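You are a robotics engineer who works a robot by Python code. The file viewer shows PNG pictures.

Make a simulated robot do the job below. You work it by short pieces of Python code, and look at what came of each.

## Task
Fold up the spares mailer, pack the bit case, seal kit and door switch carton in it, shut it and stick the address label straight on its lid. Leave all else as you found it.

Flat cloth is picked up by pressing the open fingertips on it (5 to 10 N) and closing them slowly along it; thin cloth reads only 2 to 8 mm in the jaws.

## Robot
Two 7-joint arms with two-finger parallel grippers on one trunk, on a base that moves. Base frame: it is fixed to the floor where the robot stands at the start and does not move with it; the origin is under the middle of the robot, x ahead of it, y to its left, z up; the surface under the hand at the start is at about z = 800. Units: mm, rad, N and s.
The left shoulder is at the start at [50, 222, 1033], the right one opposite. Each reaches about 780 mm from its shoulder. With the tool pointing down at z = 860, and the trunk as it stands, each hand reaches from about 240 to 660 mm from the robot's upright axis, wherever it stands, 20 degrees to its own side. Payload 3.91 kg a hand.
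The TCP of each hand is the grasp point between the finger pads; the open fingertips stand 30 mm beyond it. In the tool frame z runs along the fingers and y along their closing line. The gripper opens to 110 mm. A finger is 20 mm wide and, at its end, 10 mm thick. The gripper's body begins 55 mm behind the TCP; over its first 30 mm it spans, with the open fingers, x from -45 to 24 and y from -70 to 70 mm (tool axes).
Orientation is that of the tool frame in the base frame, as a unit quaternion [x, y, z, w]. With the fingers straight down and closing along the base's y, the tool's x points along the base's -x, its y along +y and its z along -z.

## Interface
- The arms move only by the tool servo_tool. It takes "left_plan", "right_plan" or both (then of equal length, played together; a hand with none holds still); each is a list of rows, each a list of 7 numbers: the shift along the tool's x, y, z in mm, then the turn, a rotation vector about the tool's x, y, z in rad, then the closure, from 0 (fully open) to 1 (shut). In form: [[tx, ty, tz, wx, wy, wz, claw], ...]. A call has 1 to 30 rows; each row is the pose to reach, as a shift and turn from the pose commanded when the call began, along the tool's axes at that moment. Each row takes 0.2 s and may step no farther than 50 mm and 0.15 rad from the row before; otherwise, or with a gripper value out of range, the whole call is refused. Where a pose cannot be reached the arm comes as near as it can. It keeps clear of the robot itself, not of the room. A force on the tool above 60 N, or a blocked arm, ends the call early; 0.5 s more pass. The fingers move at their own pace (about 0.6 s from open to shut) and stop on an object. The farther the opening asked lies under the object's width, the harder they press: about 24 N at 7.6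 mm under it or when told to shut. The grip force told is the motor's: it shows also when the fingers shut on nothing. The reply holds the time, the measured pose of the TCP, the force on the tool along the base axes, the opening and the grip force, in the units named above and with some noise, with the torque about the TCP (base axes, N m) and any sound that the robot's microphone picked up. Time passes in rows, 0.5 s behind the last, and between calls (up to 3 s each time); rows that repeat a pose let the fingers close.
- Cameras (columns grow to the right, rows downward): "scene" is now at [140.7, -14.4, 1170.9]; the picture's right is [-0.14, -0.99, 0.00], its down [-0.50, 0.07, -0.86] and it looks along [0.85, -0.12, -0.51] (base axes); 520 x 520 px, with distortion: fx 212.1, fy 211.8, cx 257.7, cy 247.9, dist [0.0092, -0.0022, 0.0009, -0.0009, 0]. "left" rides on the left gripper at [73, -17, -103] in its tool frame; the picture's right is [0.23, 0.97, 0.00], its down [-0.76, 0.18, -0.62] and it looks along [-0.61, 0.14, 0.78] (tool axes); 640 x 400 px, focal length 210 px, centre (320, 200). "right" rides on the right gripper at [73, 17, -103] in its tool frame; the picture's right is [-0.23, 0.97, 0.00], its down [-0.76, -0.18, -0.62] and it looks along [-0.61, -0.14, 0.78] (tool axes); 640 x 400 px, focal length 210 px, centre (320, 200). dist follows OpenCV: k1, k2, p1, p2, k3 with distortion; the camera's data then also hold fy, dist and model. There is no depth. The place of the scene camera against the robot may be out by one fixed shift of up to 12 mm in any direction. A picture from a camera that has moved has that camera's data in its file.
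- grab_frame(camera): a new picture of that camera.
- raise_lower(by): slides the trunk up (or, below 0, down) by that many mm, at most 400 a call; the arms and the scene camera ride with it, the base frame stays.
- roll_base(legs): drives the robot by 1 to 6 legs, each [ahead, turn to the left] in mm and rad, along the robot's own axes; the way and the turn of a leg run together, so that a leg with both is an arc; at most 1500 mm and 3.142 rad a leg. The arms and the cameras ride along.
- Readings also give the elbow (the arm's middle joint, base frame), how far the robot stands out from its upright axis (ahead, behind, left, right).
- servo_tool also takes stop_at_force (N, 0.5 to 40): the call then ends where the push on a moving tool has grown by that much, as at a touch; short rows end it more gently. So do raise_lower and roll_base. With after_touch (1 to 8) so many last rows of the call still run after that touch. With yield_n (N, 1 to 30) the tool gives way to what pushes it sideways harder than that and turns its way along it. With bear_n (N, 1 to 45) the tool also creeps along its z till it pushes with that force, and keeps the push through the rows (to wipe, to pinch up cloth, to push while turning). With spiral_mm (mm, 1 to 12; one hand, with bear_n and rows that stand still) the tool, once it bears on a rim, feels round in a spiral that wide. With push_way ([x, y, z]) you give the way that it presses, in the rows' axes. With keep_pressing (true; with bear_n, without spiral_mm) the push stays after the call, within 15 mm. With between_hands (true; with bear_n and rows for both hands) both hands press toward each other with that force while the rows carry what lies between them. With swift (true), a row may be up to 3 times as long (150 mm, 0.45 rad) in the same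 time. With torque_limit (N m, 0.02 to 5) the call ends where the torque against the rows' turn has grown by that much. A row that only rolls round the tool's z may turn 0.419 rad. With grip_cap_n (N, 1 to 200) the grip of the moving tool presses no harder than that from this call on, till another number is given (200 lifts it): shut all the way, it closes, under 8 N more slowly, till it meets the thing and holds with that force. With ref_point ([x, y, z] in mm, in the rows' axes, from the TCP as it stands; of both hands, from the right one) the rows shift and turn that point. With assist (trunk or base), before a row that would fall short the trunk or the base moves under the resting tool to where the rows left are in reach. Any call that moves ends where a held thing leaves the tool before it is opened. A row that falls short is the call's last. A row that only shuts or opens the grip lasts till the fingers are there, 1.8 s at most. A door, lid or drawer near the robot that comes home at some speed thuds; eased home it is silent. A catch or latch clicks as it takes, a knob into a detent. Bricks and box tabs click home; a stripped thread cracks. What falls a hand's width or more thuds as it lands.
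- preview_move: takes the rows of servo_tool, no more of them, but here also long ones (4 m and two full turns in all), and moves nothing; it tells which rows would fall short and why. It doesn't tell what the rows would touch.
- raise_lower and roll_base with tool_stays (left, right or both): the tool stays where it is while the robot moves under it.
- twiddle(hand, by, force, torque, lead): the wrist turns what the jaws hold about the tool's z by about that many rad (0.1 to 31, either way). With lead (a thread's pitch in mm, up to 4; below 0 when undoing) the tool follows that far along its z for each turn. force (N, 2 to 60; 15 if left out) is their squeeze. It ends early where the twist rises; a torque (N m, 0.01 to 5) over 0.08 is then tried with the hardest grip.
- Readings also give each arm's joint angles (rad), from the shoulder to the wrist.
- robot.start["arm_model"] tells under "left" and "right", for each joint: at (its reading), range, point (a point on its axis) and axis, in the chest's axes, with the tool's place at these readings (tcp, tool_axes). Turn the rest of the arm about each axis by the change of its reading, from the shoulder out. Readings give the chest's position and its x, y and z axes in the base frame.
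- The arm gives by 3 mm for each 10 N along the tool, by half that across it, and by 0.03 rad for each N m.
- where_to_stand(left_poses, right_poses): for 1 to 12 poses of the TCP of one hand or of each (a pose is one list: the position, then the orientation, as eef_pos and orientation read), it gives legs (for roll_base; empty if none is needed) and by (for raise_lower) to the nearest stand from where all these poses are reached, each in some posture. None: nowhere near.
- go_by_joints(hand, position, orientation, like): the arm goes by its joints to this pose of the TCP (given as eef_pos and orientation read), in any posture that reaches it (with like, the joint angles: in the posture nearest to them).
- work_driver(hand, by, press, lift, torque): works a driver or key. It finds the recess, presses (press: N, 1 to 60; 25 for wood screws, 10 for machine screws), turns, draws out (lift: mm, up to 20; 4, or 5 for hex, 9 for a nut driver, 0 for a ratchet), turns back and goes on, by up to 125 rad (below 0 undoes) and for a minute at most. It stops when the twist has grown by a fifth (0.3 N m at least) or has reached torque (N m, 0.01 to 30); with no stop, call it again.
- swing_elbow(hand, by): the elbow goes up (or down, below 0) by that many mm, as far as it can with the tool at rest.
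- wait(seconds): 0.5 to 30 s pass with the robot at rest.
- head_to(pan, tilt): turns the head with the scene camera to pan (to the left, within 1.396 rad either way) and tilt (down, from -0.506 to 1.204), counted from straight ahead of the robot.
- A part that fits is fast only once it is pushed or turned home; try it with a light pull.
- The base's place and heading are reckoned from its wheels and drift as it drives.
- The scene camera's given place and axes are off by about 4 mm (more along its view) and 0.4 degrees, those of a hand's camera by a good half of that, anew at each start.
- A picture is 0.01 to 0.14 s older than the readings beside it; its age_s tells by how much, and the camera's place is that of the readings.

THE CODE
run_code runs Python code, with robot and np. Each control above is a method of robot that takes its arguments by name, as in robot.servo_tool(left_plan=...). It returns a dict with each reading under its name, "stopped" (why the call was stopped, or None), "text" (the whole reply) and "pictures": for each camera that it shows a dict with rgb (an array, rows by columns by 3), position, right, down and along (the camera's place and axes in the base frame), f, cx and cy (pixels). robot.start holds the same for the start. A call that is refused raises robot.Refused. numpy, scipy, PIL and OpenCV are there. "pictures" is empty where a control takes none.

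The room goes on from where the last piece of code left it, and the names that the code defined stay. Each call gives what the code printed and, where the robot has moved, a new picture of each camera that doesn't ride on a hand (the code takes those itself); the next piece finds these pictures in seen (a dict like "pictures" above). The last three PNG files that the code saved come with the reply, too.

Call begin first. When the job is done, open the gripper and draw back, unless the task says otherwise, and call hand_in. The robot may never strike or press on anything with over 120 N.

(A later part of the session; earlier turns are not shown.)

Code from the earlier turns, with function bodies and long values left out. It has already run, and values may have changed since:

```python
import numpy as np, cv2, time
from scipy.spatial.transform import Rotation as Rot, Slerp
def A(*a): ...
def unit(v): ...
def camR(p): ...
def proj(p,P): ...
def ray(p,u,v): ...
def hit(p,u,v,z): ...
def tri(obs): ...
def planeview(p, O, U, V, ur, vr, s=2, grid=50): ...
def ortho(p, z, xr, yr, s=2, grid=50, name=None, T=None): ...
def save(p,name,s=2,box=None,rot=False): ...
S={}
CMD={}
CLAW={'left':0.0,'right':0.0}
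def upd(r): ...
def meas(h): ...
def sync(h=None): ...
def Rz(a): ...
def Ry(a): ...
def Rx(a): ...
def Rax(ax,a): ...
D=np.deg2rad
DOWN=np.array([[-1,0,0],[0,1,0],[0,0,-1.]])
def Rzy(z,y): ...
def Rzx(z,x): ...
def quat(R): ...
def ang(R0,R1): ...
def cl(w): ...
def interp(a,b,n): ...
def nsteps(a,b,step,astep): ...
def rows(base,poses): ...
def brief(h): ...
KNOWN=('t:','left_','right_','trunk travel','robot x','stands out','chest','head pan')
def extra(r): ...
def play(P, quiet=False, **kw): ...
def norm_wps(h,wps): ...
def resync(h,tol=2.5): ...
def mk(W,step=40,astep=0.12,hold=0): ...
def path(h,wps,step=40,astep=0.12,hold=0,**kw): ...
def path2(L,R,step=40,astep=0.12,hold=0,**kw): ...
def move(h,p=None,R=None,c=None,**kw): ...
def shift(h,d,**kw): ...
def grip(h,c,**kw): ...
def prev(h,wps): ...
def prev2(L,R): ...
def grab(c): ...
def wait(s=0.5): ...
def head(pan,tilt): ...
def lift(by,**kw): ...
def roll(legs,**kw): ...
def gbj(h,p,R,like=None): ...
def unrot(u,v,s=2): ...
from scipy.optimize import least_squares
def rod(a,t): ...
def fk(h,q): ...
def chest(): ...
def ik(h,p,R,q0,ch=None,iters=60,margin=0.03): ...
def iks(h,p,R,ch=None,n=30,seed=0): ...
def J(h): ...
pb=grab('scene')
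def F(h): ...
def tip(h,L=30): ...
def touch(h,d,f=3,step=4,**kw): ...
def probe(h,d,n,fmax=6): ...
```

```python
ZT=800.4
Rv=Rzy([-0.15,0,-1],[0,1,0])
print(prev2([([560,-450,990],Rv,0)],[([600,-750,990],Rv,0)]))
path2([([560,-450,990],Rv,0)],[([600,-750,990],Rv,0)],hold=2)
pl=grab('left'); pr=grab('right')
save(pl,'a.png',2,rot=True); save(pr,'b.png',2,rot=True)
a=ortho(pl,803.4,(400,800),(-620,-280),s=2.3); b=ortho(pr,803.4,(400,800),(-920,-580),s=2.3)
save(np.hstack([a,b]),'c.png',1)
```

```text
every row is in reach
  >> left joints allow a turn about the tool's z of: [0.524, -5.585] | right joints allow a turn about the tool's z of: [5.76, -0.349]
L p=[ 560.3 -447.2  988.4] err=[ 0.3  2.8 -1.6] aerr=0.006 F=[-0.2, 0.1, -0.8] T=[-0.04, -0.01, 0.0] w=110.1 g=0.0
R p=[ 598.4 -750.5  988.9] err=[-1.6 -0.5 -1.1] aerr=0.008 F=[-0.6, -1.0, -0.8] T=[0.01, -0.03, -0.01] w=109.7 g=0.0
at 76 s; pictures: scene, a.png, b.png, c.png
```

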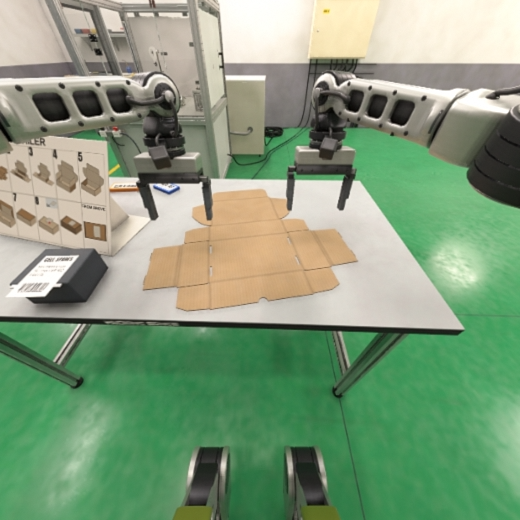

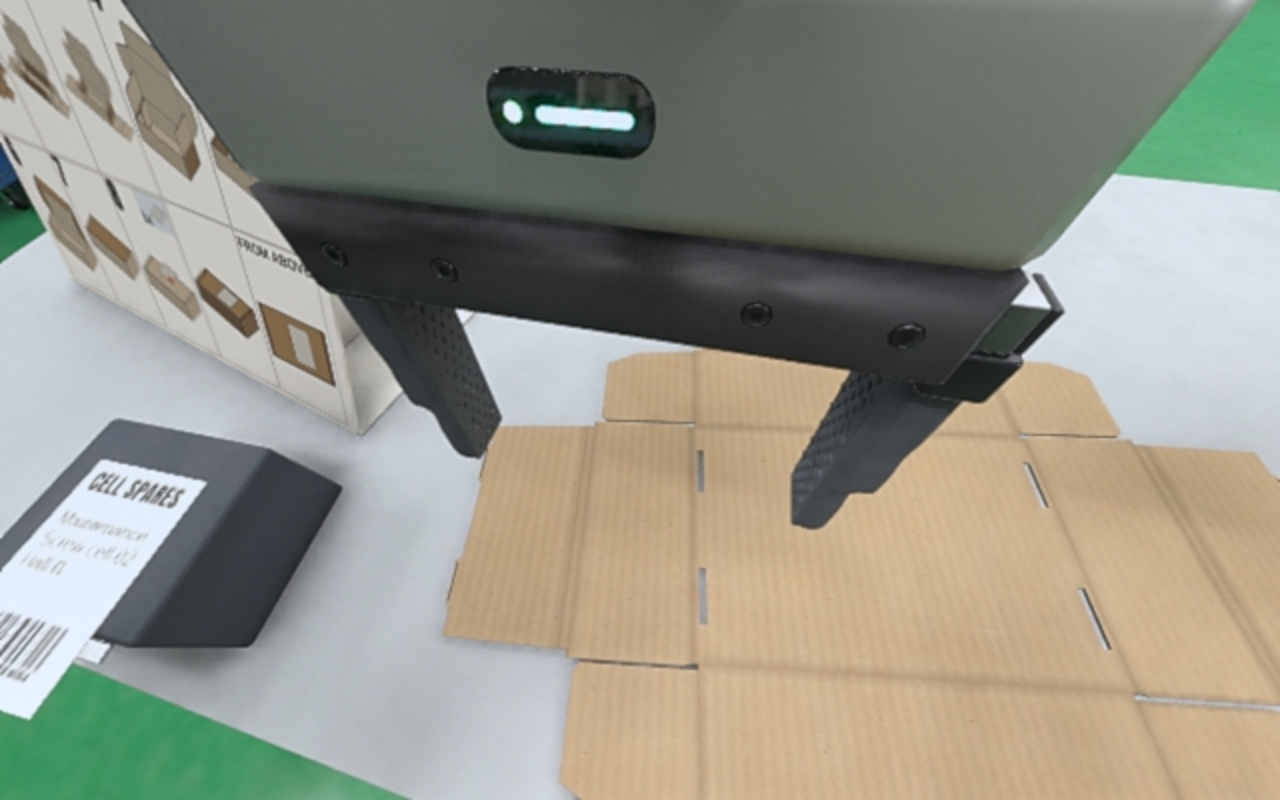

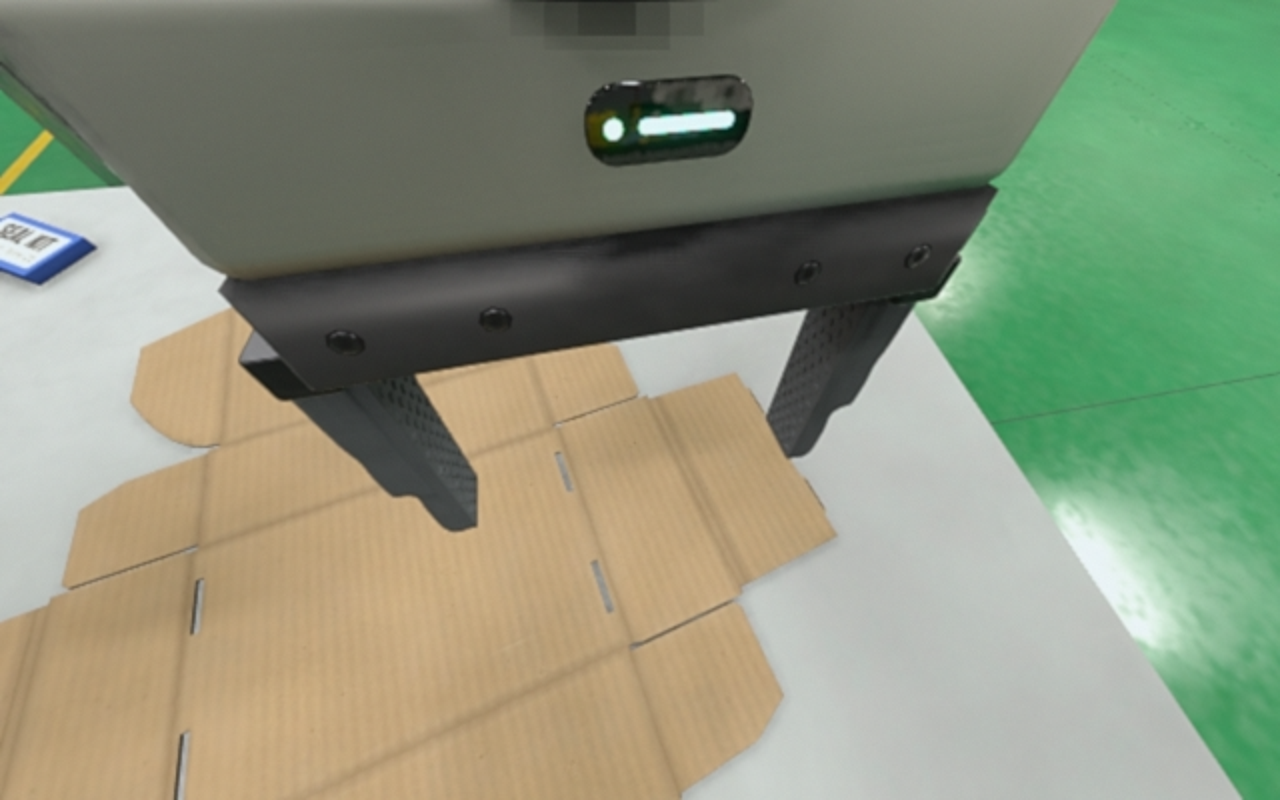

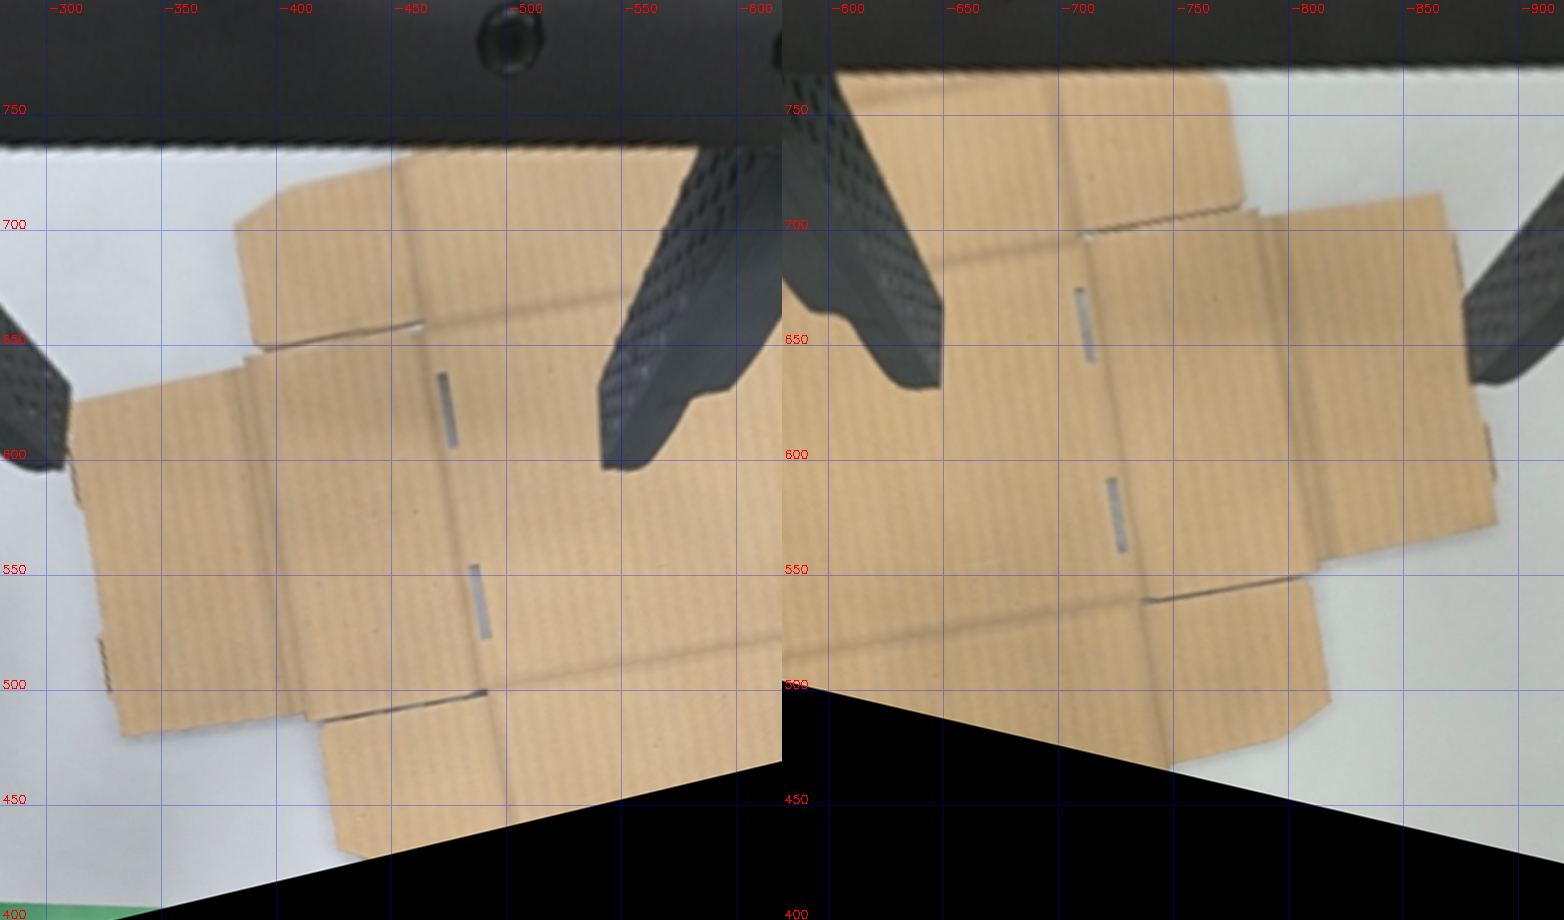

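```python
def overlay(p,segs,s=3,box=None,rot=False,col=(255,0,0),pts=None):
    im=np.ascontiguousarray(cv2.resize(p['rgb'],None,fx=s,fy=s,interpolation=cv2.INTER_CUBIC))
    for sg in segs:
        c=col
        if isinstance(sg,tuple): sg,c=sg
        sg=np.array(sg,float)
        P=np.vstack([np.linspace(sg[i],sg[i+1],6) for i in range(len(sg)-1)])
        q=(proj(p,P)+0.5)*s-0.5
        for a,b in zip(q[:-1],q[1:]):
            if np.isfinite(a).all() and np.isfinite(b).all() and np.abs(np.r_[a,b]).max()<1e4:
                cv2.line(im,tuple(np.round(a*4).astype(int)),tuple(np.round(b*4).astype(int)),c,1,cv2.LINE_AA,2)
    if box: im=im[int(box[1]*s):int(box[3]*s),int(box[0]*s):int(box[2]*s)]
    if rot: im=im[::-1,::-1]
    return np.ascontiguousarray(im)
def boxsegs(p,R,x,y,z):
    c=np.array([[i,j,k] for i in x for j in y for k in z],float)@R.T+p
    return [c[[0,1,3,2,0]],c[[4,5,7,6,4]],c[[0,4]],c[[1,5]],c[[2,6]],c[[3,7]]]
def fingersegs(h):
    p,R=meas(h); w=S[h+'_width']/2
    return boxsegs(p,R,(-10,10),(w,w+10),(-55,30))+boxsegs(p,R,(-10,10),(-w-10,-w),(-55,30))
wait(0.5); pl=grab('left'); pr=grab('right'); ps=grab('scene')
save(np.vstack([overlay(pl,fingersegs('left'),4,(100,110,500,260),True),overlay(pr,fingersegs('right'),4,(140,110,540,260),True)]),'a.png',1)
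save(overlay(ps,fingersegs('left')+fingersegs('right'),6,(120,120,380,240)),'b.png',1)
TB=(A(598,-600.5,ZT),Rz(D(9.5)))
a=ortho(pl,3,(-170,170),(0,300),s=2.6,grid=20,T=TB); b=ortho(pr,3,(-170,170),(-300,0),s=2.6,grid=20,T=TB)
save(np.hstack([a,b]),'c.png',1)
```

```text
at 77 s; pictures: scene, a.png, b.png, c.png
```

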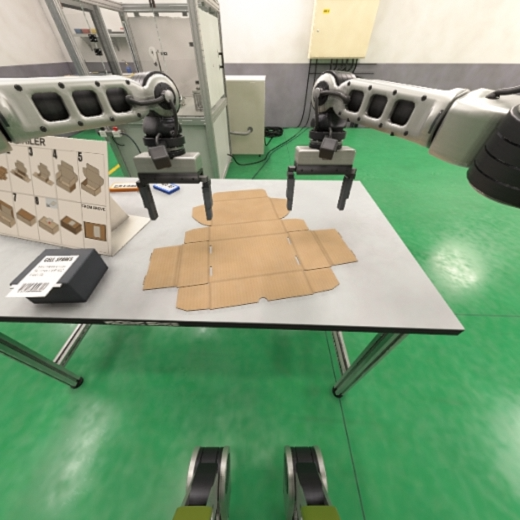

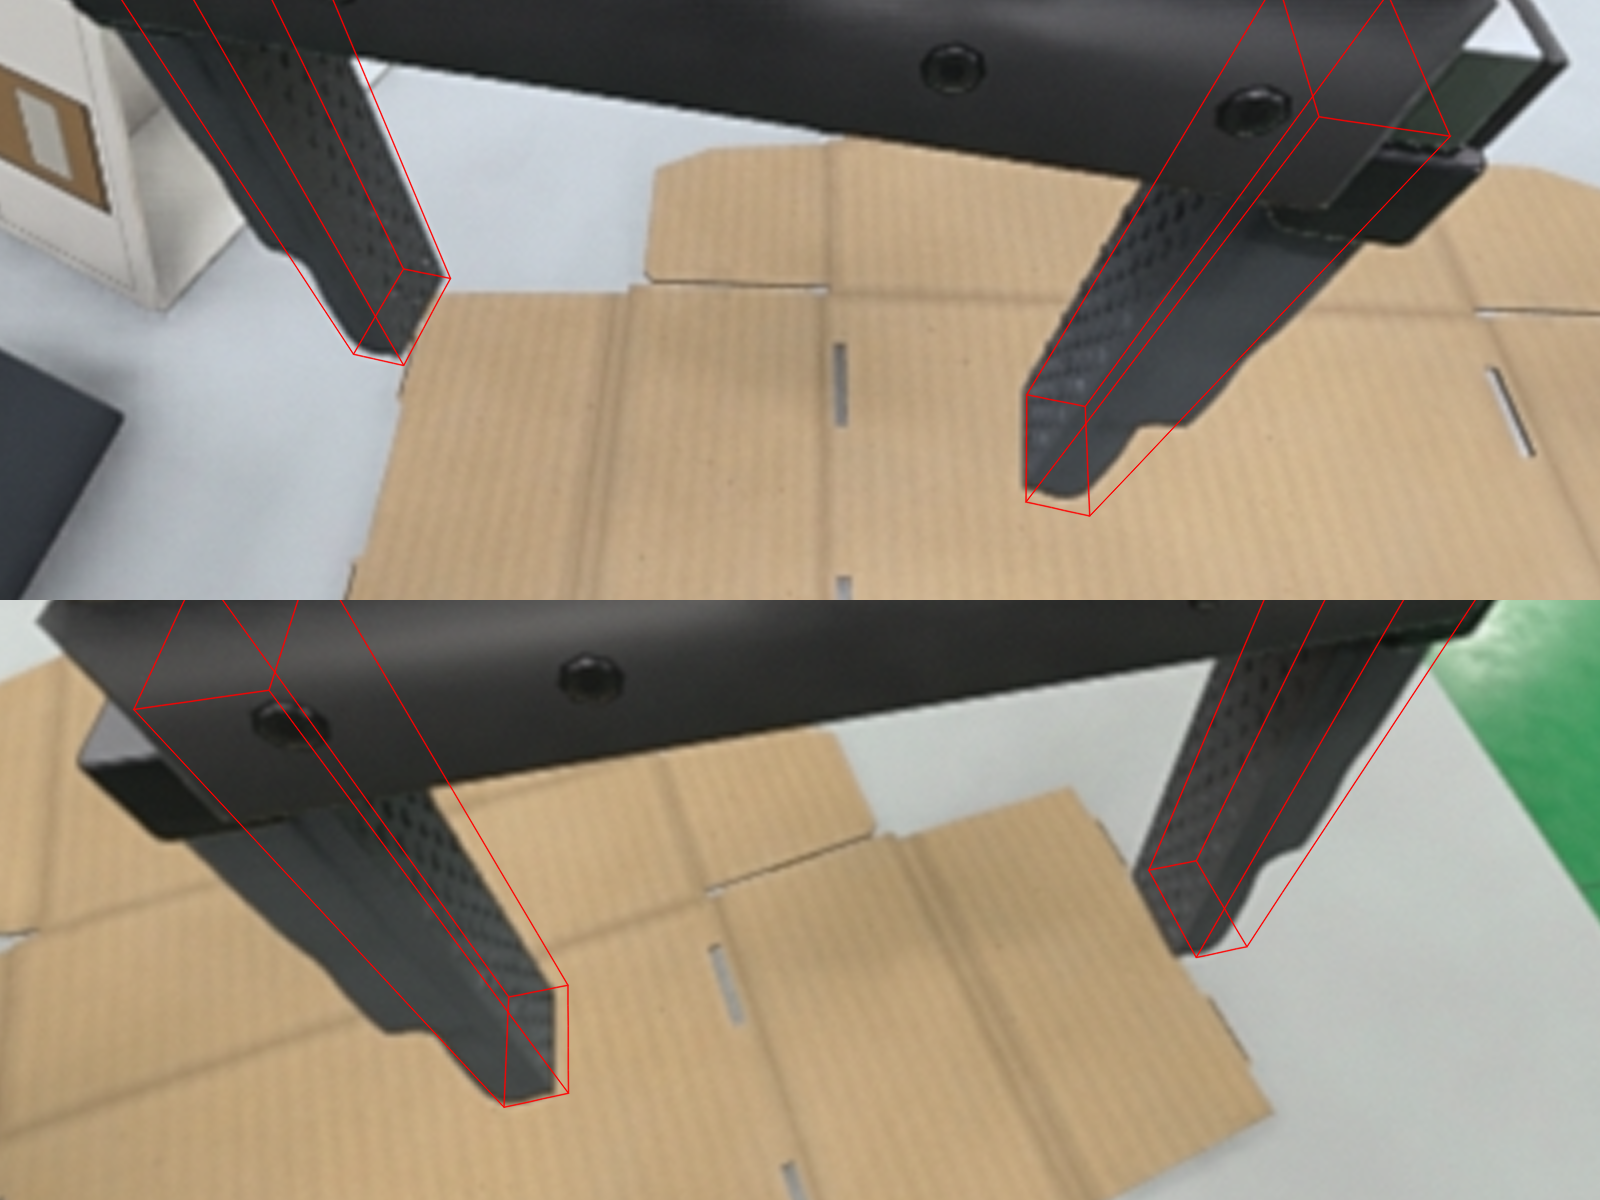

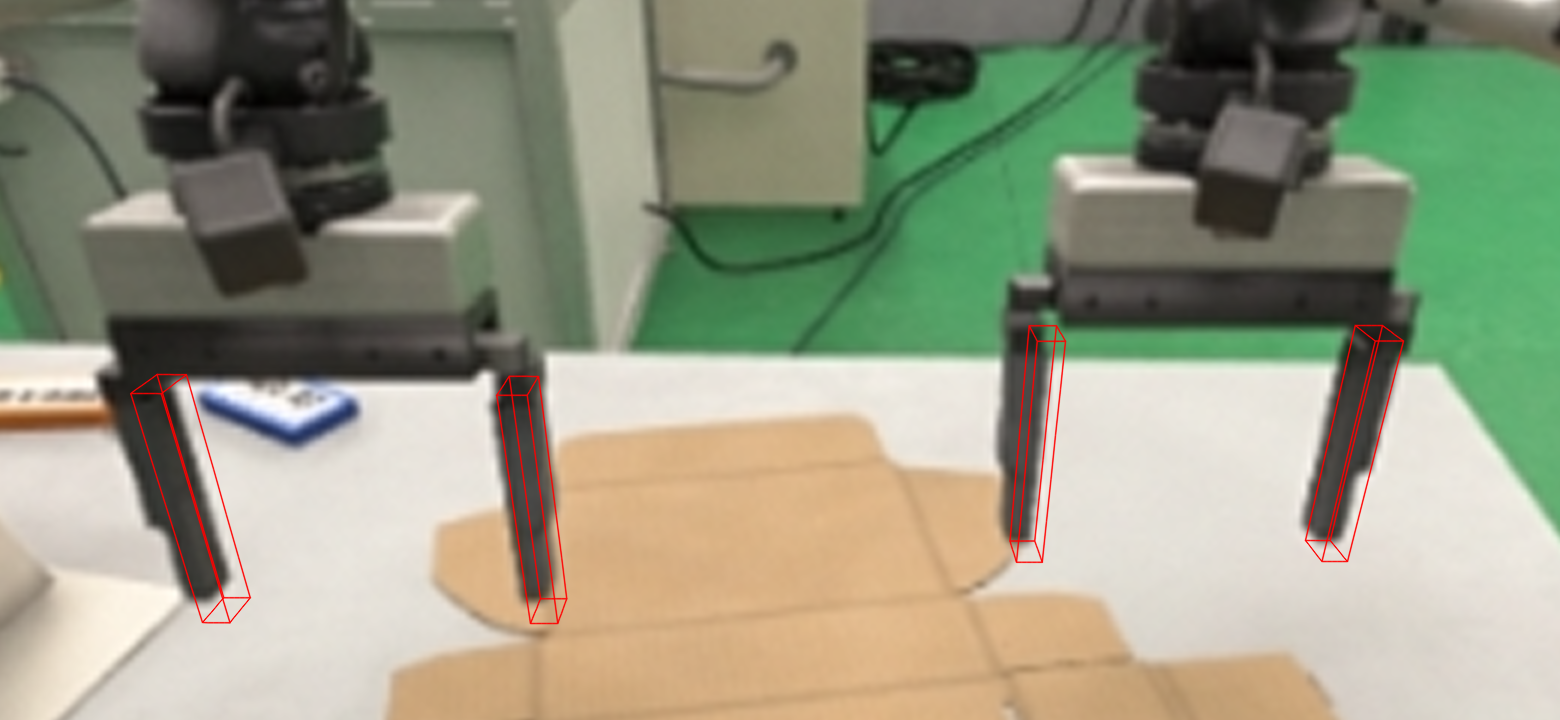

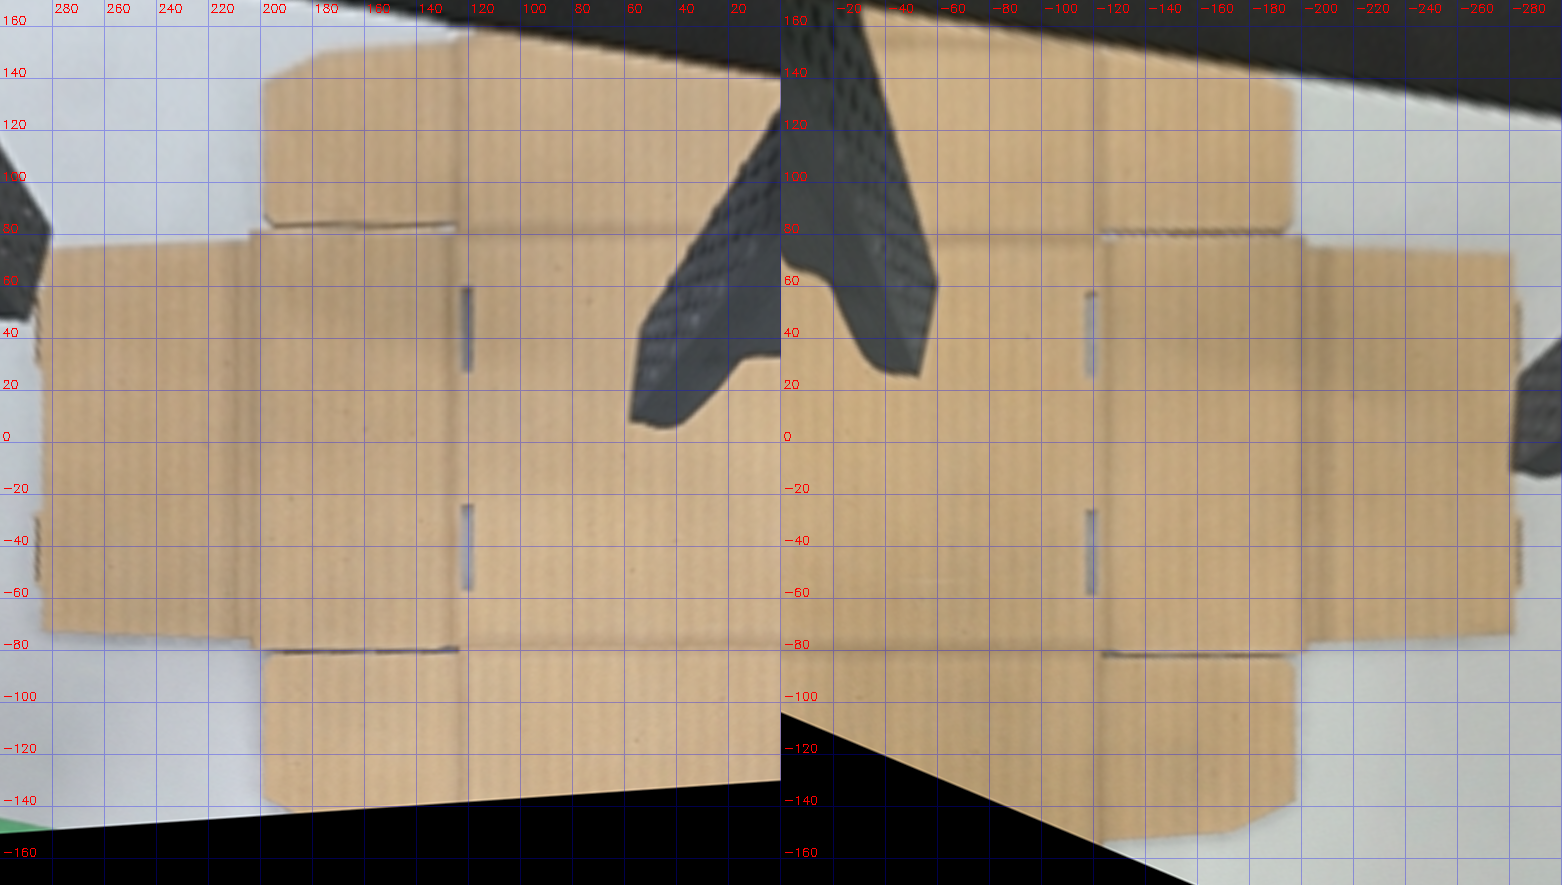

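```python
def W(p,T=None):
    T=T or TB; return T[0]+np.array(p,float)@T[1].T
def snap(h):
    r=wait(0.5); p=grab(h)
    if h!='scene': p['tool']=meas(h)
    return p
CAL={'left':[],'right':[],'scene':[]}
for h,sg in (('left',1),('right',-1)):
    o='right' if h=='left' else 'left'
    move(o,[480,-600-sg*300,1080],DOWN,quiet=True)
    for (x,y,z,yaw,tx,ty) in [(600,-600+sg*60,980,0,-0.15,0),(590,-600+sg*100,900,0,-0.1,0),(590,-600+sg*40,940,-sg*1.1,0,0),(620,-600+sg*60,940,sg*0.3,0.2,0),(600,-600-sg*40,910,-sg*0.5,0,-sg*0.3),(620,-600+sg*60,950,-sg*2.2,0,0)]:
        R=Rz(yaw)@DOWN; R=Rzy([tx,ty,-1],R[:,1])
        r=move(h,[x,y,z],R,quiet=True,hold=2)
        CAL[h].append(snap(h)); print(h,extra(r)[:90],np.round(meas(h)[0]-CMD[h][0],1))
        sync(h)
    move(h,[520,-600+sg*200,1050],DOWN,quiet=True)
save(np.vstack([np.hstack([p['rgb'] for p in CAL[h][i:i+3]]) for h in ('left','right') for i in (0,3)]),'a.png',0.8)
```

```text
left left joints allow a turn about the tool's z of: [0.349, -5.585] [ 1.8  2.3 -2.2]
left left joints allow a turn about the tool's z of: [0.524, -5.585] [-1.6 -3.6  1.1]
left left hand out of reach, approached as far as the arm can: row 7 (row 7: joint 7 at its end [ -1.1  24.3 -17.2]
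left left joints allow a turn about the tool's z of: [0.873, -5.061] [ 1.7 -1.1 -0.4]
left left joints allow a turn about the tool's z of: [0.0, -5.934] [-1.7 -1.7  1.1]
left left hand out of reach, approached as far as the arm can: row 2 (row 2: joint 7 at its end [-20.8 -94.4 -34.9]
right right joints allow a turn about the tool's z of: [5.585, -0.349] [-0.5 -0.3 -2.4]
right right joints allow a turn about the tool's z of: [5.585, -0.524] [1.7 0.9 1.5]
right right hand out of reach, approached as far as the arm can: row 7 (row 7: joint 7 at its en [ -0.9 -25.6 -17.9]
right right joints allow a turn about the tool's z of: [5.061, -0.873] [ 0.3  1.4 -0.3]
right right joints allow a turn about the tool's z of: [5.934, 0.0] [-1.2  0.7  0.7]
right right hand out of reach, approached as far as the arm can: row 2 (row 2: joint 7 at its en [-21.5  93.2 -37.7]
at 109 s; pictures: scene, a.png
```

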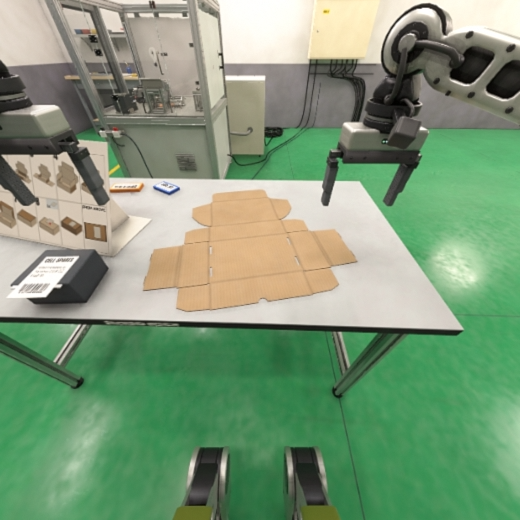

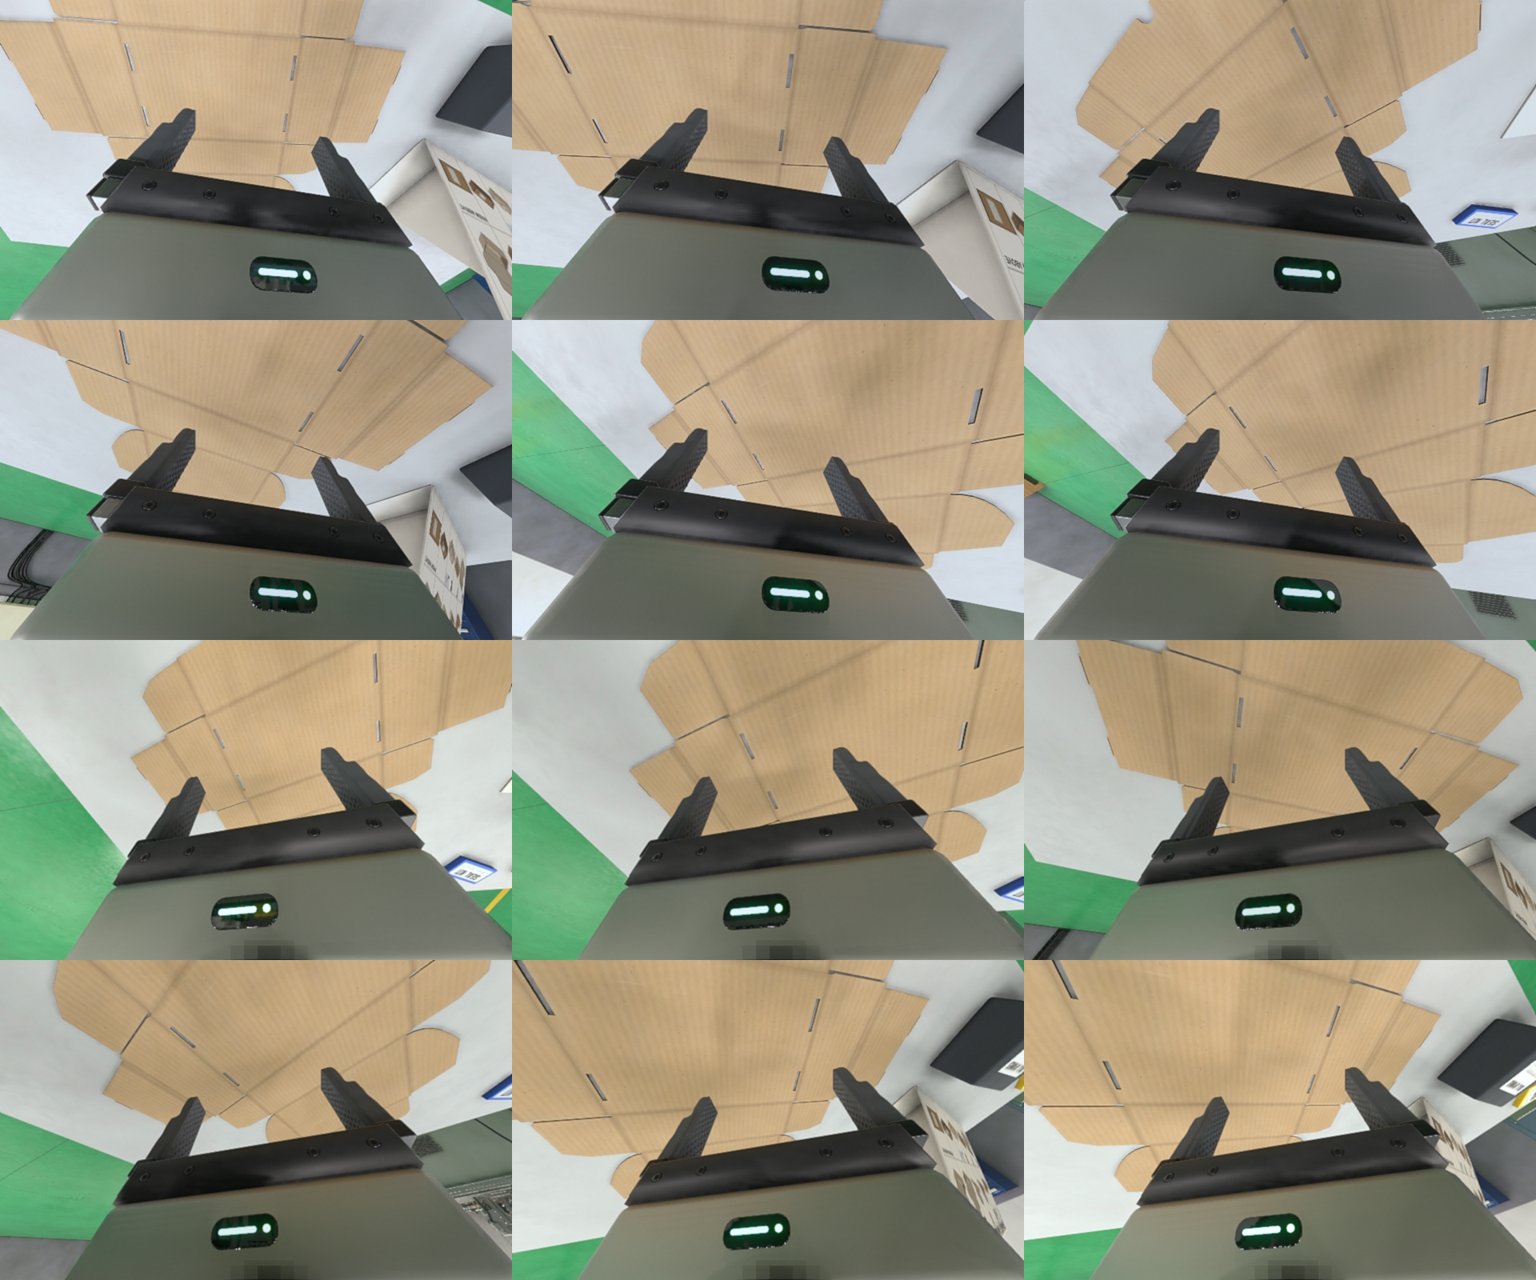

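```python
_play0=play
def play(P,quiet=False,check=True,**kw):
    if check:
        n=max(len(v) for v in P.values())
        Q={h:v+[v[-1]]*(n-len(v)) for h,v in P.items()}
        idx=sorted(set(np.linspace(0,n-1,min(n,30)).round().astype(int)))
        far=max(np.linalg.norm(v[i][0]-CMD[h][0])+200*ang(v[i][1],CMD[h][1]) for h,v in Q.items() for i in idx)
        if far>6:
            r=robot.preview_move(**{h+'_plan':rows(CMD[h],[v[i] for i in idx]) for h,v in Q.items()})
            if 'every row is in reach' not in r['text'] or 'short' in r['text']: raise RuntimeError('PREVIEW: '+r['text'])
    return _play0(P,quiet=quiet,**kw)
KNOWN=KNOWN+('left joints allow','right joints allow')
slots=[(sx*42,sy*119.7) for sx in (-1,1) for sy in (1,-1)]
def slotobs(p,sl,rad=9):
    s=4
    im=ortho(p,3,(sl[0]-26,sl[0]+26),(sl[1]-rad,sl[1]+rad),s=s,grid=0,T=TB).astype(float)
    if (im.sum(2)<1).any(): return None,im
    d=im[...,0]-im[...,2]; ref=np.median(d)
    if ref<25: return None,im
    w=np.clip((ref-d)/ref-0.3,0,0.45)
    if w[:6].max()>0.1 or w[-6:].max()>0.1 or w[:,:3].max()>0.1 or w[:,-3:].max()>0.1 or w.sum()<100: return None,im
    rr,cc=np.mgrid[:w.shape[0],:w.shape[1]]
    x=sl[0]+26-(w*rr).sum()/w.sum()/s; y=sl[1]+rad-(w*cc).sum()/w.sum()/s
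    return proj(p,W([x,y,3]))[0],im
OBS=[]; tiles=[]
for h in ('left','right'):
    for p in CAL[h]:
        for k,sl in enumerate(slots):
            uv,im=slotobs(p,sl)
            if uv is not None: OBS.append((h,p,k,uv)); tiles.append(im.astype(np.uint8))
print(len(OBS))
def corr(p,c):
    q=dict(p); R=camR(p); q['position']=p['position']+R@c[:3]; R=R@Rot.from_rotvec(c[3:]/300).as_matrix()
    q['right'],q['down'],q['along']=R.T; return q
def res(x):
    C={'left':x[:6],'right':x[6:12]}; T=(TB[0]+A(x[12],x[13],0),TB[1]@Rz(x[14]/300)); out=[]
    for h,p,k,uv in OBS:
        sl=A(np.sign(slots[k][0])*(42+x[15]),np.sign(slots[k][1])*(119.7+x[16]),3)
        out+=list((proj(corr(p,C[h]),W(sl,T))[0]-uv)/0.7)
    return np.r_[out,x[:3]/2.2,x[3:6]/1.2,x[6:9]/2.2,x[9:12]/1.2]
print(np.std(res(np.zeros(17))[:-12])*0.7)
sol=least_squares(res,np.zeros(17),loss='soft_l1'); x=sol.x; print(x,np.std(res(x)[:-12])*0.7)
CC={'left':x[:6],'right':x[6:12]}
save(np.hstack(tiles[:20]),'a.png',1)
save(np.vstack([overlay(corr(pl,CC['left']),[s for s in []],1)]),'b.png',1)
```

```text
33
2.1360174404851677
[-0.851 -0.01  -1.209 -0.401 -0.741  0.276 -1.594  1.697 -3.555 -0.555 -0.514  0.879  1.25  -1.02  -0.227  0.332 -0.874] 0.5506505633520444
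at 109 s; pictures: a.png, b.png
```

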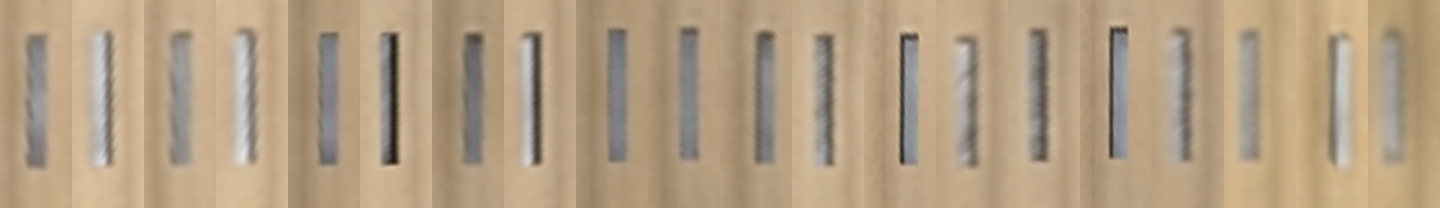

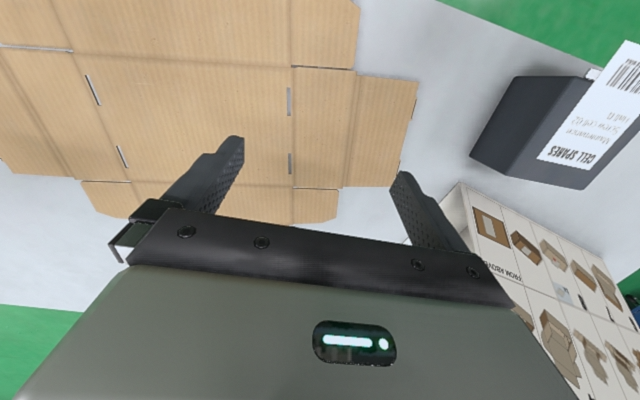

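```python
FO=[]
for h,p,offs in (('left',CAL['left'][0],{1:(-4.5,-6.5),-1:(-1,-10)}),('right',CAL['right'][0],{1:(-13.5,2.5),-1:(-16.5,2.5)})):
    tp,tR=p['tool']
    for sg,o in offs.items():
        P=tp+tR@A(0,sg*55,30); FO.append((h,p,P,proj(p,P)[0]-A(o)/4))
def res2(x):
    C={'left':x[:6],'right':x[6:12]}
    return np.r_[res(x),np.concatenate([(proj(corr(p,C[h]),P)[0]-uv)/0.5 for h,p,P,uv in FO])]
sol=least_squares(res2,x,loss='soft_l1'); x=sol.x; print(x,np.std(res(x)[:-12])*0.7,res2(x)[-8:]*0.5)
CC={'left':x[:6],'right':x[6:12],'scene':np.zeros(6)}
TB=(TB[0]+A(x[12],x[13],0),TB[1]@Rz(x[14]/300))
def grab(c):
    p=robot.grab_frame(camera=c)['pictures'][c]; q=corr(p,CC[c]); q['raw']=p; return q
a=ortho(corr(CAL['left'][0],CC['left']),3,(-170,230),(0,300),s=2.6,grid=20,T=TB); b=ortho(corr(CAL['right'][0],CC['right']),3,(-170,230),(-300,0),s=2.6,grid=20,T=TB)
save(np.hstack([a,b]),'a.png',1)
a=ortho(corr(CAL['left'][4],CC['left']),3,(100,420),(0,220),s=3,grid=20,T=TB); b=ortho(corr(CAL['right'][3],CC['right']),3,(100,420),(-220,220),s=3,grid=20,T=TB)
save(b,'b.png',1)
ps=snap('scene')
ortho(ps,3,(-180,420),(-300,300),s=2,grid=20,T=TB,name='c.png')
```

```text
[-0.037 -1.631 -0.506 -0.908 -1.548 -0.031 -2.213  0.763 -3.077 -0.444  0.067  1.2    0.405 -0.936 -0.253  0.149 -1.354] 0.6008440825398847 [-0.072 -0.081  1.253 -0.53  -2.025 -0.052  0.102 -0.048]
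at 110 s; pictures: scene, a.png, b.png, c.png
```

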